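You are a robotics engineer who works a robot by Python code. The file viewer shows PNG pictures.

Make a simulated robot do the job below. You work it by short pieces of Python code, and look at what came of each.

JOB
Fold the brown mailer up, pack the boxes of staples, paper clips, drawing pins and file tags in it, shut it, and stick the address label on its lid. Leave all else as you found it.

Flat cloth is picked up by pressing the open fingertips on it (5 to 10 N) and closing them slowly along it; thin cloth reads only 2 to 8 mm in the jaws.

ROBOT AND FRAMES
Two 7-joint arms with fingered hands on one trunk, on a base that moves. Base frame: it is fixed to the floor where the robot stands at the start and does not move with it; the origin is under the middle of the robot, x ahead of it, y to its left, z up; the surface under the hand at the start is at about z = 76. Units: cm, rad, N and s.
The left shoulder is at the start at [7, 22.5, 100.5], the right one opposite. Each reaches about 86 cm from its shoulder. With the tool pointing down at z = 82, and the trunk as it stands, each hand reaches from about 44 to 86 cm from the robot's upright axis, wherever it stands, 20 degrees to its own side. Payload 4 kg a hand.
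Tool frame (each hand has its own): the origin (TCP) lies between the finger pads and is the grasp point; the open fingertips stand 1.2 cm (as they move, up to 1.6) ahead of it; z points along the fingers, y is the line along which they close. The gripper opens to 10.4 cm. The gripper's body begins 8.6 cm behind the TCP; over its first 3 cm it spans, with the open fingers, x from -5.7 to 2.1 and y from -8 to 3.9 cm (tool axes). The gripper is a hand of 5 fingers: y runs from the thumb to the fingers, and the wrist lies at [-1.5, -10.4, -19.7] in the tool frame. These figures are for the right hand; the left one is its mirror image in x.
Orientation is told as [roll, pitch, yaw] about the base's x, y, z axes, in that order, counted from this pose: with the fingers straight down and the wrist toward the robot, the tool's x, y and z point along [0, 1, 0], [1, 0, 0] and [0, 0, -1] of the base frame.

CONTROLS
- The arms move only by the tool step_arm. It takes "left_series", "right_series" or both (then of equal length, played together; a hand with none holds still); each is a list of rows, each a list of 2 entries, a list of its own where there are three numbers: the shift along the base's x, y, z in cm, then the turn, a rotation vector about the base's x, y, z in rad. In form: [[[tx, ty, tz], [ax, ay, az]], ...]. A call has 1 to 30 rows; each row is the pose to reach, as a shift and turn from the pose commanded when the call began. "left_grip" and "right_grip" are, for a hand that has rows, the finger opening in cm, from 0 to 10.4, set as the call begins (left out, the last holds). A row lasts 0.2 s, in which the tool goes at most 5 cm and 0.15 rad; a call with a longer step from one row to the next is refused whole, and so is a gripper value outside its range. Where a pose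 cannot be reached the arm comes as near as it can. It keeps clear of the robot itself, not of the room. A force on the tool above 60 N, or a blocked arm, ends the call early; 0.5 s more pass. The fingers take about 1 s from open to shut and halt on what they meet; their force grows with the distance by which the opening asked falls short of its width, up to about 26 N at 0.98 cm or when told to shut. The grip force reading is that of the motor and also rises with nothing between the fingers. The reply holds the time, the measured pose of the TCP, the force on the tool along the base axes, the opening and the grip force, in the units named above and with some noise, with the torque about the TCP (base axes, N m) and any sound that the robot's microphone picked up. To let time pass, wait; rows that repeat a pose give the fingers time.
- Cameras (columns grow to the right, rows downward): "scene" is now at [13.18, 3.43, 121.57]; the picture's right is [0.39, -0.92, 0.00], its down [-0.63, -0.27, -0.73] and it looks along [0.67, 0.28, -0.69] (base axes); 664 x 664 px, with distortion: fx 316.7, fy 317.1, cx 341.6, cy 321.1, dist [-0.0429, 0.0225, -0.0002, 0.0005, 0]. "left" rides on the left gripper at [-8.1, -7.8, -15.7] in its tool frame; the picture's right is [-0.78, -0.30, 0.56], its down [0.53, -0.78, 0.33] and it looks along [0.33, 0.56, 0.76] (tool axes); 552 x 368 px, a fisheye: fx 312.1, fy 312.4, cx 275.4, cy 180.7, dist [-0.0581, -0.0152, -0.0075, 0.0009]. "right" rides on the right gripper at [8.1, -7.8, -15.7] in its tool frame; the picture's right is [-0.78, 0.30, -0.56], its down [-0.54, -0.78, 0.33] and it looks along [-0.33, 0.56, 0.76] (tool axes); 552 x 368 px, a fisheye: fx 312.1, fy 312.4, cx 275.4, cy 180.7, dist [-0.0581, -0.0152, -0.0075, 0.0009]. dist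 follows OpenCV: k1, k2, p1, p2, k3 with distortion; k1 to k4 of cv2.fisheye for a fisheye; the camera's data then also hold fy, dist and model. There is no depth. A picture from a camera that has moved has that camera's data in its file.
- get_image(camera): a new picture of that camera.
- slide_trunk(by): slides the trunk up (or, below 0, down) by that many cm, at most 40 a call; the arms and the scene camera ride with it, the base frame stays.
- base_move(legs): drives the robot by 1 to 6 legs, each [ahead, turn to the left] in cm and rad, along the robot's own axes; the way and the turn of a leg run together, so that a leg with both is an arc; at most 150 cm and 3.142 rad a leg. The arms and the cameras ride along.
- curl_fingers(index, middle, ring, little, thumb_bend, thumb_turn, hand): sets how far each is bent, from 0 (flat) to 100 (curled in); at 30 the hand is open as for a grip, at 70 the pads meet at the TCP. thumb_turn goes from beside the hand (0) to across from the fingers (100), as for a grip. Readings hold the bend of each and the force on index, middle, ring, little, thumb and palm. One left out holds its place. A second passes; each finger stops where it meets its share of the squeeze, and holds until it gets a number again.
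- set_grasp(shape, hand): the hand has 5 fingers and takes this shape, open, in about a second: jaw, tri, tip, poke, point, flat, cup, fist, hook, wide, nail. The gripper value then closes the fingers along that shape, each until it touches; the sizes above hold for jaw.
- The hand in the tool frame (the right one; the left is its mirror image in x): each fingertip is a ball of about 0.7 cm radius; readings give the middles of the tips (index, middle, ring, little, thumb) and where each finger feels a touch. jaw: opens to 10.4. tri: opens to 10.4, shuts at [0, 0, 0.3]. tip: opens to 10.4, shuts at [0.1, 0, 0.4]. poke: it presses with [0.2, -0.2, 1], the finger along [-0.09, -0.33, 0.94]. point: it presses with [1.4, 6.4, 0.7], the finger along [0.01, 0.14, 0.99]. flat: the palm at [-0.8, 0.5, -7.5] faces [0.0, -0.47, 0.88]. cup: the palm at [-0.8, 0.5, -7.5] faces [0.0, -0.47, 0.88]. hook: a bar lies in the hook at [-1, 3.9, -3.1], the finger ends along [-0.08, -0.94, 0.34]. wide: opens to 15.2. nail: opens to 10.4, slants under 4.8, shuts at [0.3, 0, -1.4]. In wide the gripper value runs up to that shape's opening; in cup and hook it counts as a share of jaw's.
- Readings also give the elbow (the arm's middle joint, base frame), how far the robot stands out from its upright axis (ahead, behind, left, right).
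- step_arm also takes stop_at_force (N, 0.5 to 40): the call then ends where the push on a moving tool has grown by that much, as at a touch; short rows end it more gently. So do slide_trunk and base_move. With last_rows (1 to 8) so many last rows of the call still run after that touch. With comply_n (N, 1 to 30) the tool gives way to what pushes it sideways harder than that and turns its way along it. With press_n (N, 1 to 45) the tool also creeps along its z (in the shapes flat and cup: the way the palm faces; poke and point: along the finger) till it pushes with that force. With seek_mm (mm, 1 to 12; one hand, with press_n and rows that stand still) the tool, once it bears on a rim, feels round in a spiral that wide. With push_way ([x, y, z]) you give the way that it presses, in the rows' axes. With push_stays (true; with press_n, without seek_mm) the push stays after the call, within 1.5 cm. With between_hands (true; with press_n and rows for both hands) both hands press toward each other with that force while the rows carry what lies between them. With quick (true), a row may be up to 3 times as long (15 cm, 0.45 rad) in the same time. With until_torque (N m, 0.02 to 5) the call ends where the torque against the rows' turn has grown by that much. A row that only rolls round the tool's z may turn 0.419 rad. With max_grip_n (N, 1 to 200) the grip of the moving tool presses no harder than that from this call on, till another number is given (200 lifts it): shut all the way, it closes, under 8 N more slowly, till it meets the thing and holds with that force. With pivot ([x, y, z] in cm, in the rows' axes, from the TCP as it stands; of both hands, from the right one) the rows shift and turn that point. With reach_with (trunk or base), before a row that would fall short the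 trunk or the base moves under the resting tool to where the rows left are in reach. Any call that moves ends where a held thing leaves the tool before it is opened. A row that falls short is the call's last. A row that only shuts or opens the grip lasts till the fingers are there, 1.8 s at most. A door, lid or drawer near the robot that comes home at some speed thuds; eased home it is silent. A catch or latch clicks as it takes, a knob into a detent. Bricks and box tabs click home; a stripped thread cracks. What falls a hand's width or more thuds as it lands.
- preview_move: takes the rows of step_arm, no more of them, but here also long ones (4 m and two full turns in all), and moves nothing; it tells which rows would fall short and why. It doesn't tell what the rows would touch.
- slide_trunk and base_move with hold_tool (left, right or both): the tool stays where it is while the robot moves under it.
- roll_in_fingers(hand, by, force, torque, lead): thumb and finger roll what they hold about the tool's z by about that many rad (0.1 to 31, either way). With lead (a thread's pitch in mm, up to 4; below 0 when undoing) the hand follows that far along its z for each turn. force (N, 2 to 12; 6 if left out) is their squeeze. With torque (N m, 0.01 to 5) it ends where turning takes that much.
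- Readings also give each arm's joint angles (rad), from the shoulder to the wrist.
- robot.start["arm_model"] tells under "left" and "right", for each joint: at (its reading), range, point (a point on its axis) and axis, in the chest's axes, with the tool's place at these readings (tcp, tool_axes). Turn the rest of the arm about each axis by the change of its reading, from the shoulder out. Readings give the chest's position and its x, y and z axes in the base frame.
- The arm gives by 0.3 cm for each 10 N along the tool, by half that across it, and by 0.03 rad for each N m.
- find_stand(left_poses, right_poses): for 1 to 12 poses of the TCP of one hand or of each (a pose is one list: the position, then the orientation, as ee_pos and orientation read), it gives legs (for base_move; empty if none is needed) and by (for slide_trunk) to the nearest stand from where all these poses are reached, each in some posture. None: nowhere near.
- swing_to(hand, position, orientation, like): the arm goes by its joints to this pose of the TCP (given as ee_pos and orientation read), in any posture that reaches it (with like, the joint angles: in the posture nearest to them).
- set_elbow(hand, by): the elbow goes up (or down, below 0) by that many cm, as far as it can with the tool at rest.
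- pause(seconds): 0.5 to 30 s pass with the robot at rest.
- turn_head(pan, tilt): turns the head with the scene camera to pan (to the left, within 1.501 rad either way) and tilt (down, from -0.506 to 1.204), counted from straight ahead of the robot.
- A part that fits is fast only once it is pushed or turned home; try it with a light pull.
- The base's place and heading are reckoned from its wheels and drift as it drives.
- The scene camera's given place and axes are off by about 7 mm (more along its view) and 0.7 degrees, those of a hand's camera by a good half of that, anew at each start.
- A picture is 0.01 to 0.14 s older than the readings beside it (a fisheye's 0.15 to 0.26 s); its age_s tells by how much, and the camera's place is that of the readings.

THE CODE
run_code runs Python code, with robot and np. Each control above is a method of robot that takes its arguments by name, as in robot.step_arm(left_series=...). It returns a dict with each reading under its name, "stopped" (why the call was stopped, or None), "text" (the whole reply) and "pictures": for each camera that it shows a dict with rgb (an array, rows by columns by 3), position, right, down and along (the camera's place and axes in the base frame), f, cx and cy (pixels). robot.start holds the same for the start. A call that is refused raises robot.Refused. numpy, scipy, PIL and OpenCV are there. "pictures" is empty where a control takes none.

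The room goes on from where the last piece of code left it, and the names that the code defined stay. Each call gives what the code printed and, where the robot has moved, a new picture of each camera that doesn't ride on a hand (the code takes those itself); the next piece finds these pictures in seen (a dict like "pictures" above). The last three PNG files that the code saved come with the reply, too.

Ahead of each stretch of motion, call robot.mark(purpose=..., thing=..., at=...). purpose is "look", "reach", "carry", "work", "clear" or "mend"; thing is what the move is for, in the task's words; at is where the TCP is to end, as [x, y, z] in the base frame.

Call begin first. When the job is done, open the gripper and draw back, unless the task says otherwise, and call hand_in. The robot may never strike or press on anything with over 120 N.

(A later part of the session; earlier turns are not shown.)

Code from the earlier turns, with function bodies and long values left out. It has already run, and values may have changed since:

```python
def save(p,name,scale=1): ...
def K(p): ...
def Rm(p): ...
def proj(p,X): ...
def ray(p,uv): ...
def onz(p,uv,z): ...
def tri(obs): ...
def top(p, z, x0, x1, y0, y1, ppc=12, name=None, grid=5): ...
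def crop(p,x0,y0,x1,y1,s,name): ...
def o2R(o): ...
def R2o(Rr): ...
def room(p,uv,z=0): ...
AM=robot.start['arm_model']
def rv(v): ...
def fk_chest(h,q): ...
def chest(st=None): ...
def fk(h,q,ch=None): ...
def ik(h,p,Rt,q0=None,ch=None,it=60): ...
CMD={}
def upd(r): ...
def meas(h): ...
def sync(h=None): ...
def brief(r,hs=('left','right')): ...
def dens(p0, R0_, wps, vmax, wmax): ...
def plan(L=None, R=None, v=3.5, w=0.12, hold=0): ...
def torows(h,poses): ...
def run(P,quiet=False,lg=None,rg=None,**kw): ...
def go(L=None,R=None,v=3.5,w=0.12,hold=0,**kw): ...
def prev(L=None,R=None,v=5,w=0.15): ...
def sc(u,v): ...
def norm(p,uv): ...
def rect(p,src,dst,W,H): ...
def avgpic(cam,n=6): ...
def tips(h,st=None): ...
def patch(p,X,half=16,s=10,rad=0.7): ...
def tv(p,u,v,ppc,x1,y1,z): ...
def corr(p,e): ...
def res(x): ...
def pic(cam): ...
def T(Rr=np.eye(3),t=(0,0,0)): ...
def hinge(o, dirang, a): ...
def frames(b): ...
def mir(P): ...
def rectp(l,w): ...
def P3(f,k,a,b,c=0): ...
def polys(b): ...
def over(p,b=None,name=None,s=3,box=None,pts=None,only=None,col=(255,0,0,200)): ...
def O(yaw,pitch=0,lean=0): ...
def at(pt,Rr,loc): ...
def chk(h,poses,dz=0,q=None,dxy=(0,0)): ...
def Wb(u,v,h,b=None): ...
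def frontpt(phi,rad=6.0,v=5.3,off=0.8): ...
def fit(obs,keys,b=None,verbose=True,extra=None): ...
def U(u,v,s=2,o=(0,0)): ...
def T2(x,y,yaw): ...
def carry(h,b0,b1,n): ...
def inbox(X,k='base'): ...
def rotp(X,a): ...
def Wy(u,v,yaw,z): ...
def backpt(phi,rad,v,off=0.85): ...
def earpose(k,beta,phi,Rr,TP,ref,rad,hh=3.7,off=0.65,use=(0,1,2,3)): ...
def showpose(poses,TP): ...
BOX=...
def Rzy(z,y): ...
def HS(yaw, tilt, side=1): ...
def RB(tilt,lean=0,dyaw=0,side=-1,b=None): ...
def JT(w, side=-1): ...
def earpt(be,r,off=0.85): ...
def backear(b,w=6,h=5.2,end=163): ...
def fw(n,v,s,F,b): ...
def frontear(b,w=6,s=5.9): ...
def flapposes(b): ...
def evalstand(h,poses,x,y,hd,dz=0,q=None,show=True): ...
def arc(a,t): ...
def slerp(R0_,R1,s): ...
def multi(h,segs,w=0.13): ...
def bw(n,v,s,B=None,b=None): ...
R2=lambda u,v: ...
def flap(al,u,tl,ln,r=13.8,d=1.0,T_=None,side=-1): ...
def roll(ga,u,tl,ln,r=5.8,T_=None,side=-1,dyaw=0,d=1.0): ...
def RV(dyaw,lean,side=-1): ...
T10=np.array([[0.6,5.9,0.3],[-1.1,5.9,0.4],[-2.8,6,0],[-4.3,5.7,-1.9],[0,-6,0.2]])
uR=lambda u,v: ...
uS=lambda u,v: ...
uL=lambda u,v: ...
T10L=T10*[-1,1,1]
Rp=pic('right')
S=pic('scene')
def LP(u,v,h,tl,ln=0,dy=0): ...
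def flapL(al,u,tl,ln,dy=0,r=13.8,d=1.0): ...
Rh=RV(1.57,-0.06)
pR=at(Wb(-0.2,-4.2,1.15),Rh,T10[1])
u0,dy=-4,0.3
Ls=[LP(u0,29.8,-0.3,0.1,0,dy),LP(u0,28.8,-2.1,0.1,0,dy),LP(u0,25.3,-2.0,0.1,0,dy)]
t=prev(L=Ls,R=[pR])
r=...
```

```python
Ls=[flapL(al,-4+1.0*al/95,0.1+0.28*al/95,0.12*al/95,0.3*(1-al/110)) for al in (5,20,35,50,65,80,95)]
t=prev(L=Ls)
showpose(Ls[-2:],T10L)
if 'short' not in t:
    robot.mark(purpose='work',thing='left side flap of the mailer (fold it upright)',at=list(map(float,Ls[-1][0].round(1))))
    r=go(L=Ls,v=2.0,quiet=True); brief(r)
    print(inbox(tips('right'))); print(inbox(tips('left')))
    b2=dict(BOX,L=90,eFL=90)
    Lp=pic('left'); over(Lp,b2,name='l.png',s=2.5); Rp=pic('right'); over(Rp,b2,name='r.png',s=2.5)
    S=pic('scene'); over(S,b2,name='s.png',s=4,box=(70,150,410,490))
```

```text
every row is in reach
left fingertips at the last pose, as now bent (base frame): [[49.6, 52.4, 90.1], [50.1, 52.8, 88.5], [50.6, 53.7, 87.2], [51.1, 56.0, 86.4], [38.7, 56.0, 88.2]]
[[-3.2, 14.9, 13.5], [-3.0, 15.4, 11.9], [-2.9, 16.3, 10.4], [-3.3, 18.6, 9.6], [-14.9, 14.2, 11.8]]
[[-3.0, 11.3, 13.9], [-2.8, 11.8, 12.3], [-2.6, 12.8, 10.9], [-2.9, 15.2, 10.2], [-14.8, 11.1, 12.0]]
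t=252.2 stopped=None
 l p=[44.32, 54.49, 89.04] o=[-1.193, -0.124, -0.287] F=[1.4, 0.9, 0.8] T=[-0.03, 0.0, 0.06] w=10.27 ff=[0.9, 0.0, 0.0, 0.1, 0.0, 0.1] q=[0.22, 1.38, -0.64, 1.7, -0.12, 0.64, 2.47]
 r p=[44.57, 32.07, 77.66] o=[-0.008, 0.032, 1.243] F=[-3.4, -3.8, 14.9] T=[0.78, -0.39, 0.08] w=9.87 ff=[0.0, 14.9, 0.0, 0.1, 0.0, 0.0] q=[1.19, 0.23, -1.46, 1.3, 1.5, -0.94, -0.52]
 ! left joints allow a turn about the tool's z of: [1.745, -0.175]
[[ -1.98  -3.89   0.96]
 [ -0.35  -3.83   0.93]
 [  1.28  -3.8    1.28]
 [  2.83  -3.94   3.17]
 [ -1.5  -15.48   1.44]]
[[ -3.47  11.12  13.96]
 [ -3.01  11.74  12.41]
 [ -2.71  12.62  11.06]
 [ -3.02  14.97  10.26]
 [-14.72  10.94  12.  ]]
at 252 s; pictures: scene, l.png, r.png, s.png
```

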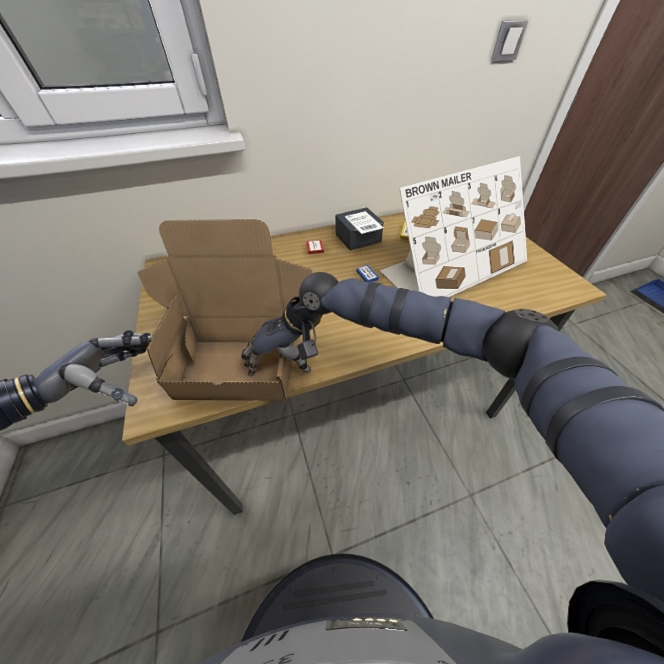

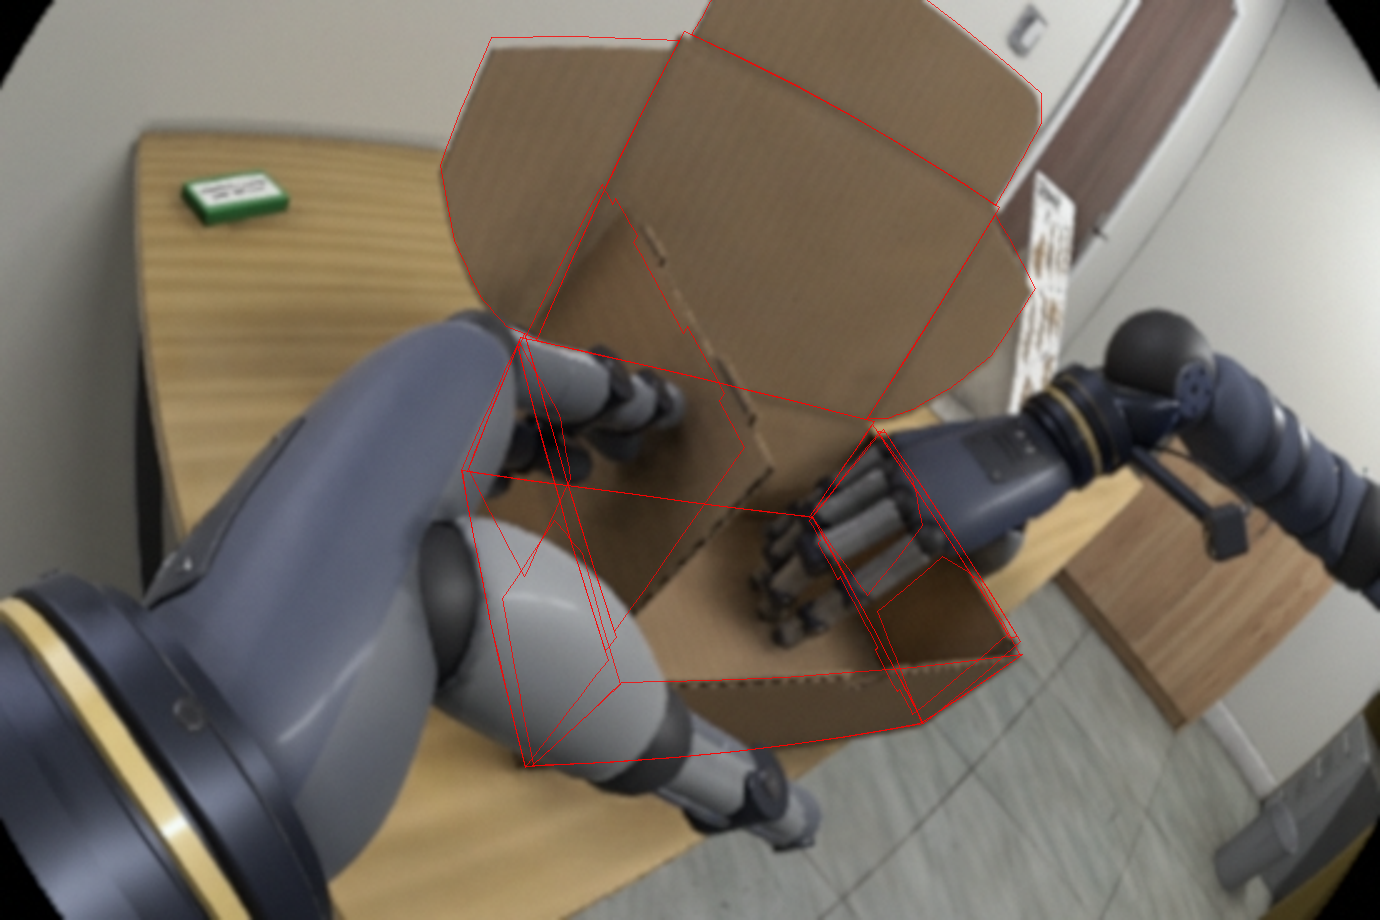

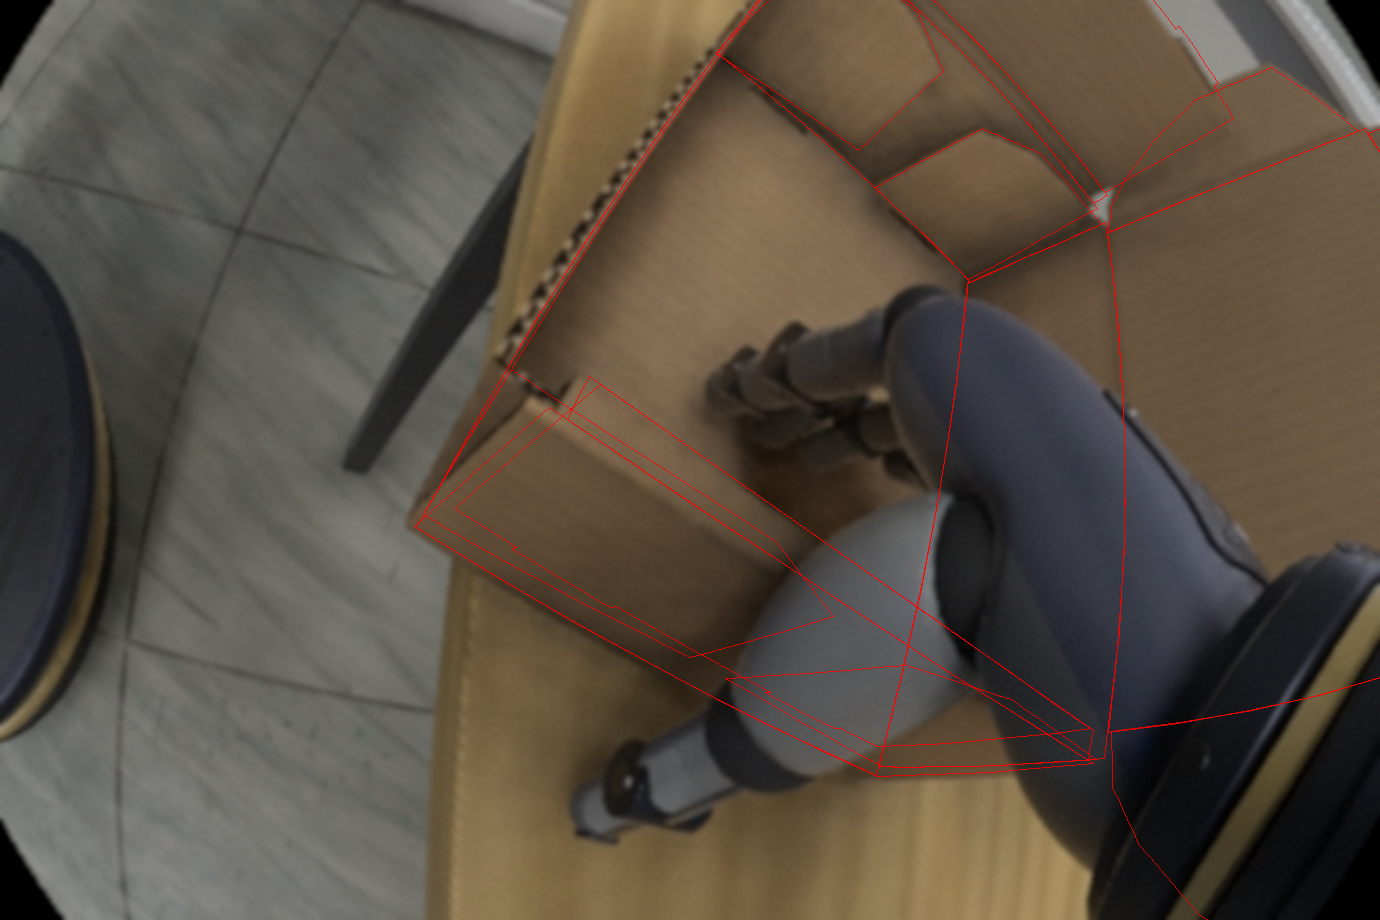

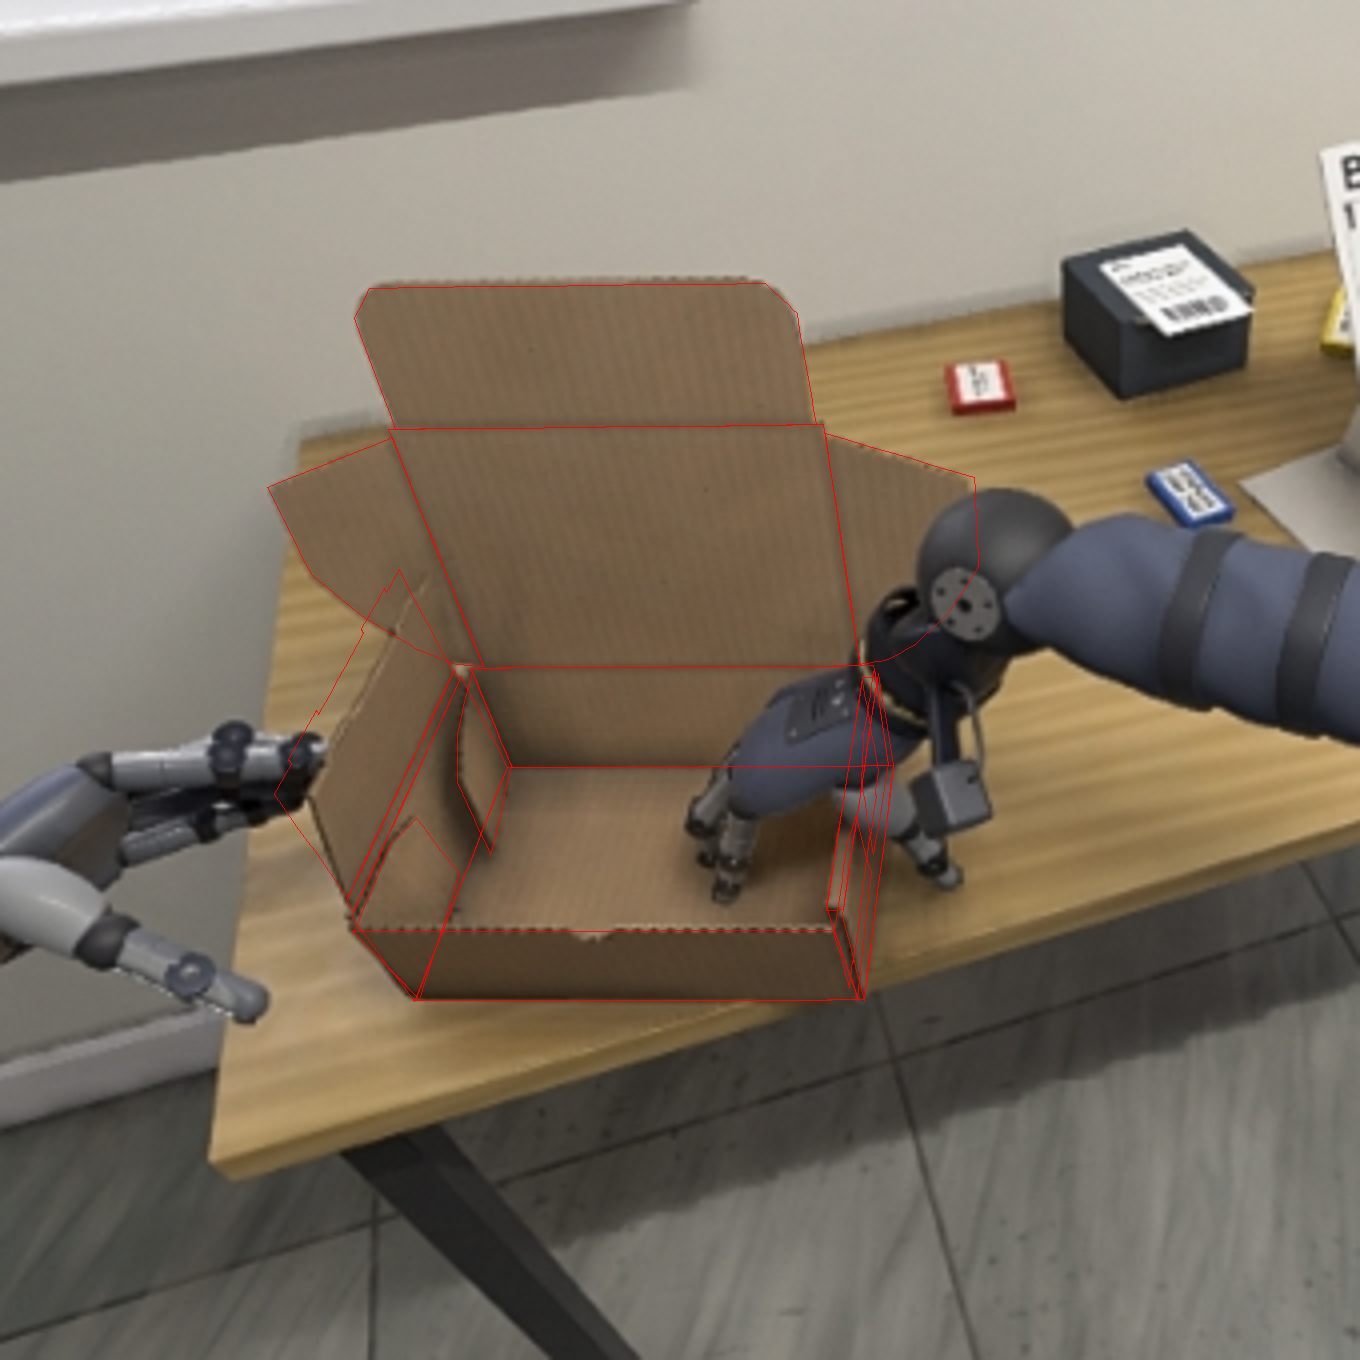

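```python
def rollL(ga,u,tl,ln,r=5.8,dy=0,d=1.0): return roll(ga,u,tl,ln,r=r,T_=T10L,side=1,dyaw=dy,d=d)
Ls=[rollL(30,-2.8,0.55,0.13),rollL(45,-2.5,0.8,0.15),rollL(62,-2.2,1.08,0.15),rollL(80,-1.9,1.36,0.15,dy=-0.1),rollL(100,-1.6,1.6,0.15,dy=-0.25)]
showpose(Ls,T10L); chk('left',Ls)
Lt=[at(Wb(-1.4,5.6,7.3),RV(-0.8,0.15,1),T10L[0]),at(Wb(-1.3,5.6,6.9),RV(-1.57,0.1,1),T10L[0]),(Wb(-0.7,11.3,4.6),RV(-1.57,0.03,1)),(Wb(-0.7,11.3,2.8),RV(-1.57,0,1))]
showpose(Lt,T10L); chk('left',Ls+Lt)
t=prev(L=Ls+Lt)
```

```text
[[-2.8, 9.5, 13.3], [-2.6, 10.3, 11.8], [-2.4, 11.5, 10.6], [-2.6, 13.9, 10.3], [-14.5, 9.9, 11.3]]
[[-2.5, 8.1, 12.6], [-2.3, 9.3, 11.4], [-2.1, 10.8, 10.5], [-2.4, 13.2, 10.8], [-14.2, 8.6, 10.5]]
[[-2.2, 6.8, 11.4], [-2.1, 8.3, 10.5], [-1.9, 10.0, 10.1], [-2.3, 12.2, 11.0], [-13.9, 7.4, 9.4]]
[[-1.9, 6.0, 9.8], [-1.7, 7.6, 9.3], [-1.4, 9.3, 9.4], [-1.7, 11.2, 10.9], [-13.5, 7.7, 8.0]]
[[-1.6, 5.6, 7.8], [-1.2, 7.3, 7.7], [-0.7, 8.9, 8.2], [-0.9, 10.4, 10.1], [-12.9, 9.1, 6.1]]
l [44.2 53.  88.4] err 0.0 0.00 q [ 0.75  1.45 -1.2   1.79 -0.17  0.51  2.45] margin 0.55 elb [ 14.  88. 109.] wr [39. 73. 96.]
l [44.  51.7 87.7] err 0.0 0.00 q [ 1.53  1.47 -1.97  1.95 -0.6   0.26  2.78] margin 0.22 elb [ 15.  88. 112.] wr [37. 70. 99.]
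l [43.9 50.5 86.7] err 14.2 0.41 q [ 2.36  1.32 -2.57  2.06 -0.96  0.06  3.  ] margin 0.00 elb [ 17.  86. 118.] wr [ 38.  65. 109.]
l [44.2 50.1 85.3] err 0.0 0.00 q [ 0.27 -0.03  0.4   2.16 -2.68  1.78  2.82] margin 0.18 elb [13. 55. 81.] wr [ 35.  61. 102.]
l [44.8 50.3 83.4] err 0.0 0.00 q [ 0.18  0.12  0.23  2.17 -2.69  1.62  2.77] margin 0.17 elb [11. 60. 81.] wr [ 34.  58. 101.]
[[-1.4, 5.6, 7.4], [-0.2, 6.8, 7.3], [1.1, 7.9, 7.7], [1.8, 9.4, 9.6], [-9.2, 14.5, 5.7]]
[[-1.3, 5.6, 7.0], [0.4, 5.6, 6.9], [2.1, 5.5, 7.3], [3.6, 6.0, 9.2], [-0.7, 17.4, 5.9]]
[[-1.3, 5.4, 4.6], [0.4, 5.4, 4.5], [2.1, 5.3, 4.9], [3.6, 5.7, 6.8], [-0.7, 17.3, 4.3]]
[[-1.3, 5.4, 2.6], [0.4, 5.4, 2.5], [2.1, 5.3, 2.9], [3.6, 5.6, 4.8], [-0.7, 17.3, 2.7]]
l [44.2 53.  88.4] err 0.0 0.00 q [ 0.75  1.45 -1.2   1.79 -0.17  0.51  2.45] margin 0.55 elb [ 14.  88. 109.] wr [39. 73. 96.]
l [44.  51.7 87.7] err 0.0 0.00 q [ 1.53  1.47 -1.97  1.95 -0.6   0.26  2.78] margin 0.22 elb [ 15.  88. 112.] wr [37. 70. 99.]
l [43.9 50.5 86.7] err 14.2 0.41 q [ 2.36  1.32 -2.57  2.06 -0.96  0.06  3.  ] margin 0.00 elb [ 17.  86. 118.] wr [ 38.  65. 109.]
l [44.2 50.1 85.3] err 0.0 0.00 q [ 0.27 -0.03  0.4   2.16 -2.68  1.78  2.82] margin 0.18 elb [13. 55. 81.] wr [ 35.  61. 102.]
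l [44.8 50.3 83.4] err 0.0 0.00 q [ 0.18  0.12  0.23  2.17 -2.69  1.62  2.77] margin 0.17 elb [11. 60. 81.] wr [ 34.  58. 101.]
l [47.6 52.1 83. ] err 0.0 0.00 q [ 0.31  0.59  0.04  1.79 -1.96  1.48  2.47] margin 0.53 elb [17. 73. 87.] wr [ 43.  65. 101.]
l [52.1 51.9 82.9] err 0.0 0.00 q [ 0.99  0.78 -0.85  1.11 -1.31  1.57  1.67] margin 0.44 elb [ 28.  74. 100.] wr [ 58.  63. 101.]
l [52.1 51.7 80.9] err 0.0 0.00 q [ 1.16  0.84 -1.24  1.14 -1.14  1.39  1.64] margin 0.62 elb [ 29.  75. 104.] wr [ 57.  62. 100.]
l [52.1 51.7 79.1] err 0.0 0.00 q [ 1.2   0.83 -1.37  1.13 -1.1   1.32  1.62] margin 0.69 elb [ 29.  74. 105.] wr [57. 61. 99.]
left hand would fall short: row 6, 7, 8, 9, 10, 11, 12 (row 6: joint 3, 7 at its end (1 is at the shoulder); short by 1.0 cm and 0.175 rad; another posture of the arm reaches the last pose; with reach_with the robot looks for a place from which the rows are in reach)
left fingertips at the last pose, as now bent (base frame): [[49.6, 46.5, 78.8], [51.1, 45.7, 78.7], [52.6, 45.1, 79.1], [54.2, 44.9, 81.0], [53.8, 57.2, 78.9]]
at 252 s; pictures: scene
```

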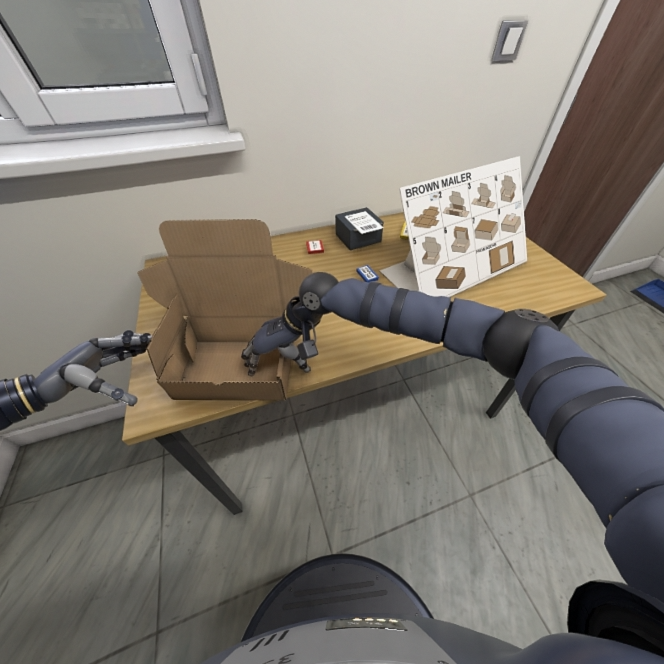

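```python
def mk(dys,lns,tls):
    Ls=[rollL(ga,u,tl,ln,dy=dy) for ga,u,tl,ln,dy in zip((30,45,62,80,100),(-2.8,-2.5,-2.2,-1.9,-1.6),tls,lns,dys)]
    Lt=[at(Wb(-1.3,5.6,6.9),RV(-1.57,0.1,1),T10L[0]),(Wb(-0.7,11.3,4.6),RV(-1.57,0.03,1)),(Wb(-0.7,11.3,2.8),RV(-1.57,0,1))]
    return Ls,Lt
for dys,lns,tls in [((-0.15,-0.35,-0.6,-0.85,-1.1),(0.1,0.1,0.1,0.1,0.1),(0.55,0.8,1.08,1.36,1.57)),
                    ((-0.25,-0.5,-0.8,-1.05,-1.3),(0.05,0.0,0.0,0.0,0.05),(0.55,0.8,1.08,1.36,1.57)),
                    ((-0.2,-0.45,-0.75,-1.0,-1.3),(0.2,0.25,0.25,0.2,0.15),(0.55,0.8,1.08,1.36,1.57))]:
    Ls,Lt=mk(dys,lns,tls); print(dys,lns)
    chk('left',Ls+Lt); t=prev(L=Ls+Lt)
print(np.array(AM['left']['range']))
```

```text
(-0.15, -0.35, -0.6, -0.85, -1.1) (0.1, 0.1, 0.1, 0.1, 0.1)
l [44.6 53.8 88.6] err 0.0 0.00 q [ 0.93  1.38 -1.32  1.64 -0.29  0.74  2.55] margin 0.46 elb [ 16.  87. 108.] wr [43. 75. 97.]
l [45.2 53.4 88. ] err 0.0 0.00 q [ 1.34  1.32 -1.68  1.61 -0.51  0.79  2.57] margin 0.43 elb [ 19.  86. 110.] wr [ 45.  72. 100.]
l [46.2 53.1 87. ] err 0.0 0.00 q [ 1.46  1.24 -1.73  1.59 -0.74  0.85  2.5 ] margin 0.50 elb [ 22.  84. 111.] wr [ 48.  69. 103.]
l [47.6 52.7 85.6] err 0.0 0.00 q [ 1.41  1.19 -1.64  1.61 -0.95  0.87  2.36] margin 0.65 elb [ 23.  83. 110.] wr [ 48.  66. 103.]
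l [49.1 52.5 83.7] err 0.0 0.00 q [ 1.28  1.14 -1.5   1.57 -1.05  0.91  2.09] margin 0.91 elb [ 24.  82. 108.] wr [ 49.  65. 102.]
l [52.1 51.9 82.9] err 0.0 0.00 q [ 1.28  0.87 -1.42  1.11 -0.95  1.37  1.58] margin 0.64 elb [ 29.  75. 106.] wr [ 58.  63. 101.]
l [52.1 51.7 80.9] err 0.0 0.00 q [ 1.27  0.85 -1.45  1.14 -1.02  1.32  1.6 ] margin 0.69 elb [ 30.  75. 106.] wr [ 57.  62. 100.]
l [52.1 51.7 79.1] err 0.0 0.00 q [ 1.24  0.84 -1.44  1.13 -1.06  1.3   1.6 ] margin 0.71 elb [ 30.  75. 105.] wr [57. 61. 99.]
every row is in reach
left fingertips at the last pose, as now bent (base frame): [[49.6, 46.5, 78.8], [51.1, 45.7, 78.7], [52.6, 45.1, 79.1], [54.2, 44.9, 81.0], [53.8, 57.2, 78.9]]
(-0.25, -0.5, -0.8, -1.05, -1.3) (0.05, 0.0, 0.0, 0.0, 0.05)
l [44.9 54.3 88.9] err 0.0 0.00 q [ 1.08  1.33 -1.44  1.53 -0.34  0.89  2.61] margin 0.39 elb [ 18.  86. 108.] wr [45. 75. 97.]
l [45.8 54.  88.6] err 0.0 0.00 q [ 1.48  1.21 -1.78  1.45 -0.53  1.02  2.59] margin 0.41 elb [ 22.  83. 111.] wr [ 50.  72. 102.]
l [47.3 53.6 87.6] err 0.0 0.00 q [ 1.5   1.1  -1.73  1.39 -0.76  1.13  2.43] margin 0.58 elb [ 25.  81. 111.] wr [ 52.  68. 104.]
l [48.7 52.9 86.2] err 0.0 0.00 q [ 1.44  1.06 -1.61  1.44 -0.97  1.12  2.24] margin 0.76 elb [ 26.  80. 110.] wr [ 52.  64. 105.]
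l [50.3 52.5 84. ] err 0.0 0.00 q [ 1.3   1.04 -1.47  1.41 -1.03  1.11  1.92] margin 0.89 elb [ 26.  80. 108.] wr [ 53.  64. 103.]
l [52.1 51.9 82.9] err 0.0 0.00 q [ 1.28  0.87 -1.42  1.11 -0.95  1.37  1.58] margin 0.64 elb [ 29.  75. 106.] wr [ 58.  63. 101.]
l [52.1 51.7 80.9] err 0.0 0.00 q [ 1.27  0.85 -1.45  1.14 -1.02  1.32  1.6 ] margin 0.69 elb [ 30.  75. 106.] wr [ 57.  62. 100.]
l [52.1 51.7 79.1] err 0.0 0.00 q [ 1.24  0.84 -1.44  1.13 -1.06  1.3   1.6 ] margin 0.71 elb [ 30.  75. 105.] wr [57. 61. 99.]
every row is in reach
left fingertips at the last pose, as now bent (base frame): [[49.6, 46.5, 78.8], [51.1, 45.7, 78.7], [52.6, 45.1, 79.1], [54.2, 44.9, 81.0], [53.8, 57.2, 78.9]]
(-0.2, -0.45, -0.75, -1.0, -1.3) (0.2, 0.25, 0.25, 0.2, 0.15)
l [44.8 54.  88. ] err 0.0 0.00 q [ 0.8   1.34 -1.2   1.57 -0.22  0.81  2.38] margin 0.62 elb [ 17.  86. 107.] wr [43. 75. 95.]
l [45.8 53.7 87.2] err 0.0 0.00 q [ 1.09  1.28 -1.43  1.5  -0.4   0.9   2.3 ] margin 0.70 elb [ 20.  85. 108.] wr [47. 74. 97.]
l [47.1 53.3 86.1] err 0.0 0.00 q [ 1.22  1.19 -1.49  1.44 -0.6   1.    2.18] margin 0.82 elb [ 22.  83. 108.] wr [ 50.  71. 100.]
l [48.4 52.8 85. ] err 0.0 0.00 q [ 1.25  1.14 -1.47  1.46 -0.82  1.01  2.07] margin 0.93 elb [ 24.  82. 108.] wr [ 51.  68. 102.]
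l [50.3 52.4 83.4] err 0.0 0.00 q [ 1.22  1.05 -1.4   1.37 -0.93  1.11  1.81] margin 0.90 elb [ 26.  80. 107.] wr [ 53.  66. 101.]
l [52.1 51.9 82.9] err 0.0 0.00 q [ 1.27  0.87 -1.41  1.11 -0.96  1.37  1.58] margin 0.64 elb [ 29.  75. 106.] wr [ 58.  63. 101.]
l [52.1 51.7 80.9] err 0.0 0.00 q [ 1.27  0.85 -1.44  1.14 -1.02  1.32  1.61] margin 0.69 elb [ 30.  75. 106.] wr [ 57.  62. 100.]
l [52.1 51.7 79.1] err 0.0 0.00 q [ 1.24  0.84 -1.44  1.13 -1.06  1.3   1.6 ] margin 0.71 elb [ 30.  75. 105.] wr [57. 61. 99.]
every row is in reach
left fingertips at the last pose, as now bent (base frame): [[49.6, 46.5, 78.8], [51.1, 45.7, 78.7], [52.6, 45.1, 79.1], [54.2, 44.9, 81.0], [53.8, 57.2, 78.9]]
[[-1.15192  2.96706]
 [-0.40143  2.56563]
 [-2.56563  2.56563]
 [ 0.03491  2.51327]
 [-2.86234  2.86234]
 [-2.00713  2.00713]
 [-3.00197  3.00197]]
at 252 s; pictures: scene
```

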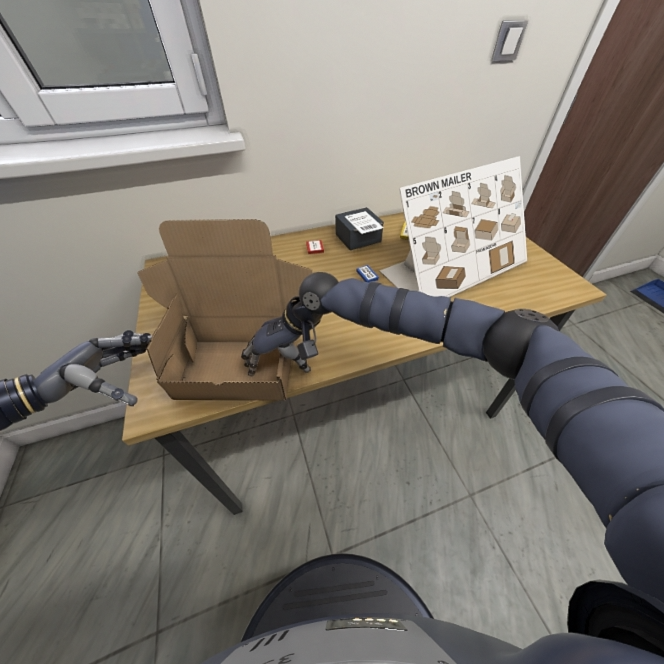

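```python
Ls,Lt=mk((-0.15,-0.35,-0.6,-0.85,-1.1),(0.1,0.1,0.1,0.1,0.1),(0.55,0.8,1.08,1.36,1.57))
showpose(Ls+Lt,T10L)
robot.mark(purpose='work',thing='inner panel of the left side wall (roll it in over the ears)',at=list(map(float,Lt[0][0].round(1))))
r=go(L=Ls+Lt[:1],v=1.5,w=0.11,quiet=True); brief(r)
print(inbox(tips('right'))); print(inbox(tips('left')))
b2=dict(BOX,L=88,eFL=90,L1=55,L2=55)
Lp=pic('left'); over(Lp,b2,name='l.png',s=2.5); Rp=pic('right'); over(Rp,b2,name='r.png',s=2.5)
S=pic('scene'); over(S,b2,name='s.png',s=4,box=(70,150,410,490))
```

```text
[[-2.8, 9.5, 13.3], [-2.5, 10.2, 11.8], [-2.1, 11.4, 10.6], [-2.0, 13.8, 10.3], [-14.4, 11.6, 11.7]]
[[-2.5, 8.1, 12.6], [-2.0, 9.1, 11.4], [-1.3, 10.5, 10.5], [-0.8, 12.8, 10.8], [-13.4, 12.6, 11.1]]
[[-2.2, 6.8, 11.4], [-1.3, 8.0, 10.5], [-0.2, 9.3, 10.1], [0.7, 11.4, 11.0], [-11.6, 14.0, 10.0]]
[[-1.9, 6.0, 9.8], [-0.6, 7.0, 9.3], [0.7, 8.1, 9.4], [1.8, 9.7, 10.9], [-9.3, 15.3, 8.6]]
[[-1.6, 5.6, 7.8], [-0.1, 6.4, 7.7], [1.5, 7.1, 8.1], [2.6, 8.2, 9.9], [-6.4, 16.4, 6.7]]
[[-1.3, 5.6, 7.0], [0.4, 5.6, 6.9], [2.1, 5.5, 7.3], [3.6, 6.0, 9.2], [-0.7, 17.4, 5.9]]
[[-1.3, 5.4, 4.6], [0.4, 5.4, 4.5], [2.1, 5.3, 4.9], [3.6, 5.7, 6.8], [-0.7, 17.3, 4.3]]
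[[-1.3, 5.4, 2.6], [0.4, 5.4, 2.5], [2.1, 5.3, 2.9], [3.6, 5.6, 4.8], [-0.7, 17.3, 2.7]]
t=257.1 stopped=None
 l p=[51.91, 51.51, 83.1] o=[0.004, -0.106, -1.906] F=[-0.1, 0.5, 4.4] T=[-0.29, 0.03, -0.02] w=10.33 ff=[0.8, 3.8, 0.0, 0.0, 0.0, 0.1] q=[1.04, 0.8, -0.95, 1.13, -1.24, 1.52, 1.66]
 r p=[44.57, 32.05, 77.66] o=[-0.007, 0.032, 1.24] F=[-0.7, -2.2, 13.8] T=[0.75, -0.37, 0.0] w=9.87 ff=[0.0, 13.8, 0.0, 0.1, 0.0, 0.0] q=[1.19, 0.23, -1.46, 1.3, 1.5, -0.94, -0.52]
 ! left joints allow a turn about the tool's z of: [4.887, -1.047]
[[ -1.96  -3.91   0.96]
 [ -0.33  -3.85   0.93]
 [  1.3   -3.82   1.28]
 [  2.86  -3.98   3.17]
 [ -1.51 -15.5    1.44]]
[[-1.4   5.4   7.17]
 [ 0.26  5.23  7.13]
 [ 1.87  5.08  7.46]
 [ 3.45  5.58  9.33]
 [-0.75 16.87  6.  ]]
at 257 s; pictures: scene, l.png, r.png, s.png
```

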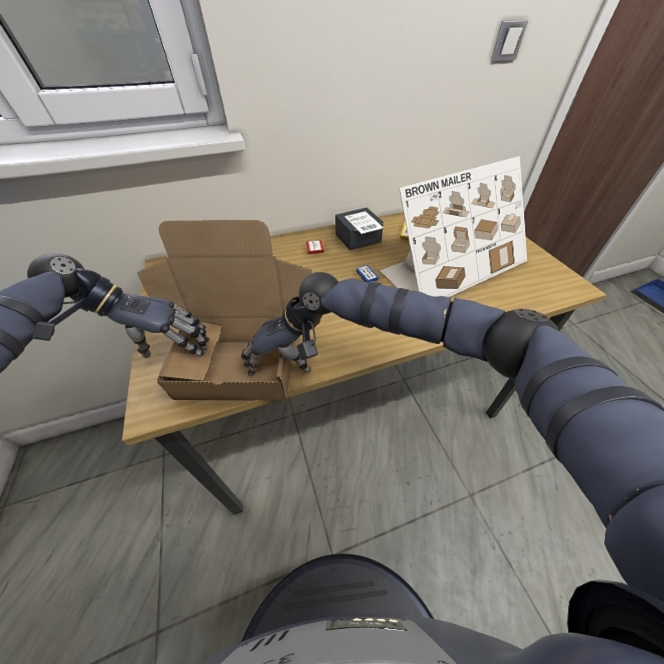

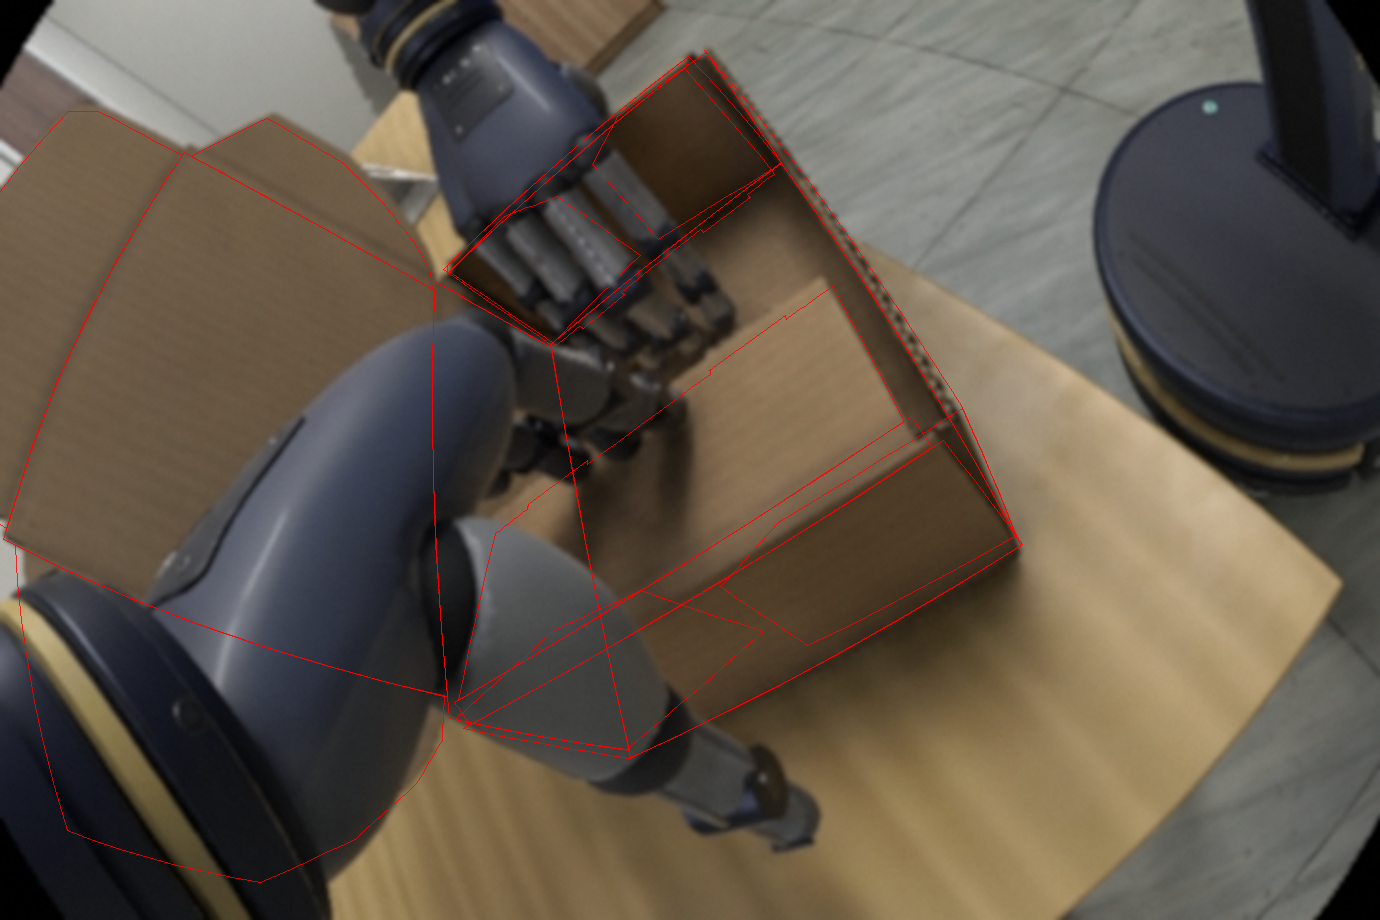

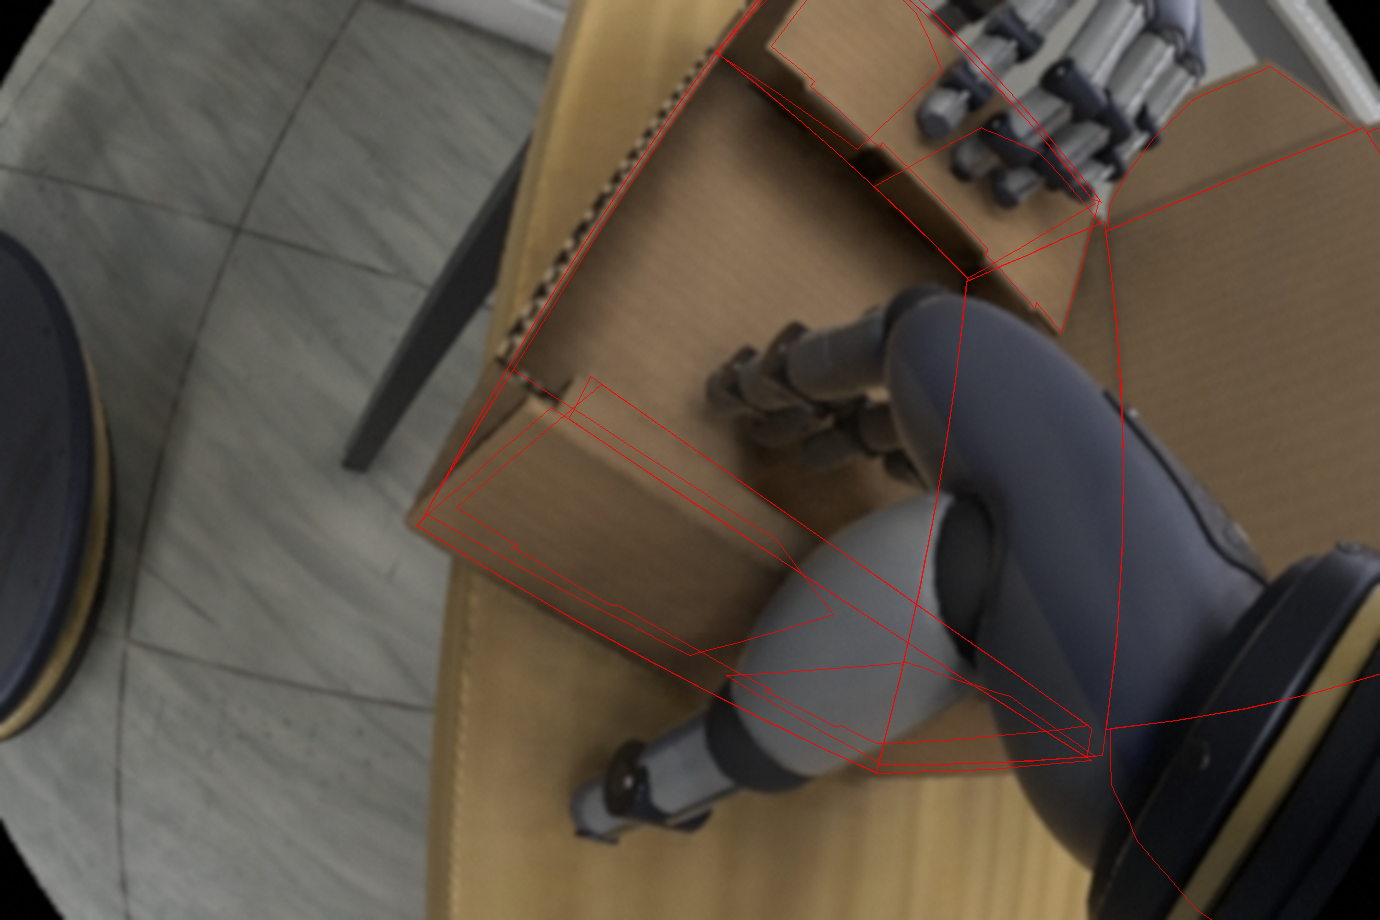

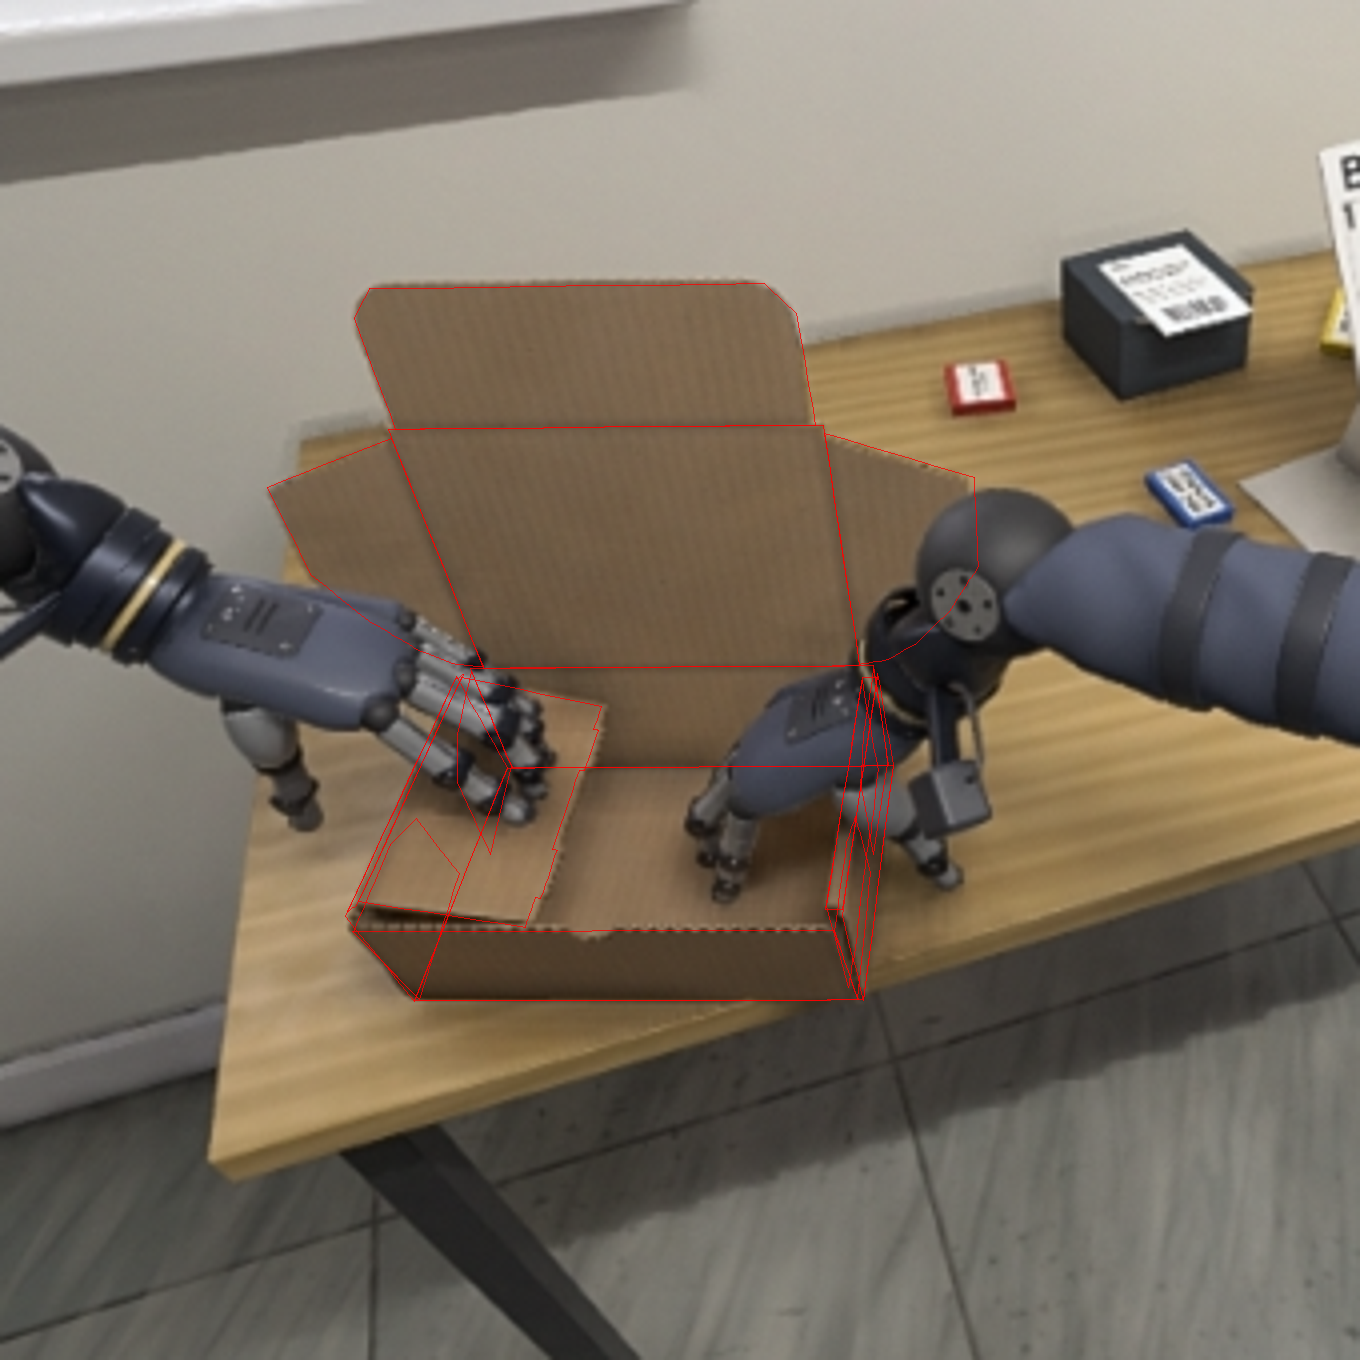

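```python
Lt=[(Wb(-0.7,11.5,4.6),RV(-1.57,0.03,1)),(Wb(-0.7,11.45,2.95),RV(-1.57,0,1))]
robot.mark(purpose='work',thing='inner panel of the left side wall (press its tabs into the slots)',at=list(map(float,Lt[-1][0].round(1))))
r=go(L=Lt,v=1.2,quiet=True); brief(r,['left']); print(inbox(tips('left')))
if not r['stopped'] and r['left_ft_force'][2]<12:
    r=upd(robot.curl_fingers(index=72,middle=72,ring=72,little=68,thumb_bend=62,hand='left')); brief(r); print(r['left_bend']); print(inbox(tips('left')))
b2=dict(BOX,L=90,eFL=90,eBL=90,L1=90,L2=90)
Lp=pic('left'); over(Lp,b2,name='l.png',s=2.5); Rp=pic('right'); over(Rp,b2,name='r.png',s=2.5)
S=pic('scene'); over(S,b2,name='s.png',s=4,box=(70,150,410,490))
```

```text
t=258.3 stopped=None
 l p=[52.1, 51.7, 79.3] o=[0.005, 0.0, -1.896] F=[-0.7, -0.6, 2.1] T=[-0.08, 0.0, -0.01] w=10.1 ff=[0.3, 1.4, 0.1, 0.1, 0.1, 0.0] q=[1.01, 0.79, -1.0, 1.14, -1.34, 1.46, 1.68]
 ! left joints allow a turn about the tool's z of: [5.061, -1.047]
[[-1.28  5.48  2.88]
 [ 0.44  5.49  2.72]
 [ 2.05  5.32  3.02]
 [ 3.62  5.64  4.94]
 [-0.69 17.17  2.82]]
t=259.5 stopped=None
 l p=[52.08, 51.7, 79.13] o=[0.005, 0.002, -1.898] F=[0.3, -2.1, -0.6] T=[0.04, 0.02, -0.05] w=2.49 ff=[1.0, 0.1, 0.6, 1.3, 0.0, 0.0] q=[1.01, 0.79, -1.0, 1.14, -1.34, 1.46, 1.68]
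 r p=[44.72, 32.18, 77.48] o=[-0.006, 0.03, 1.243] F=[-0.6, -0.2, 11.7] T=[0.69, -0.38, 0.05] w=9.86 ff=[0.0, 12.2, 0.1, 0.0, 0.1, 0.1] q=[1.19, 0.23, -1.46, 1.29, 1.5, -0.94, -0.52]
[58.0, 53.0, 61.0, 64.0, 55.0, 98.0]
[[-1.64  9.14  2.4 ]
 [ 0.5   8.46  2.33]
 [ 2.22  9.46  2.94]
 [ 3.65  9.78  3.82]
 [-1.24 13.21  2.56]]
at 260 s; pictures: scene, l.png, r.png, s.png
```

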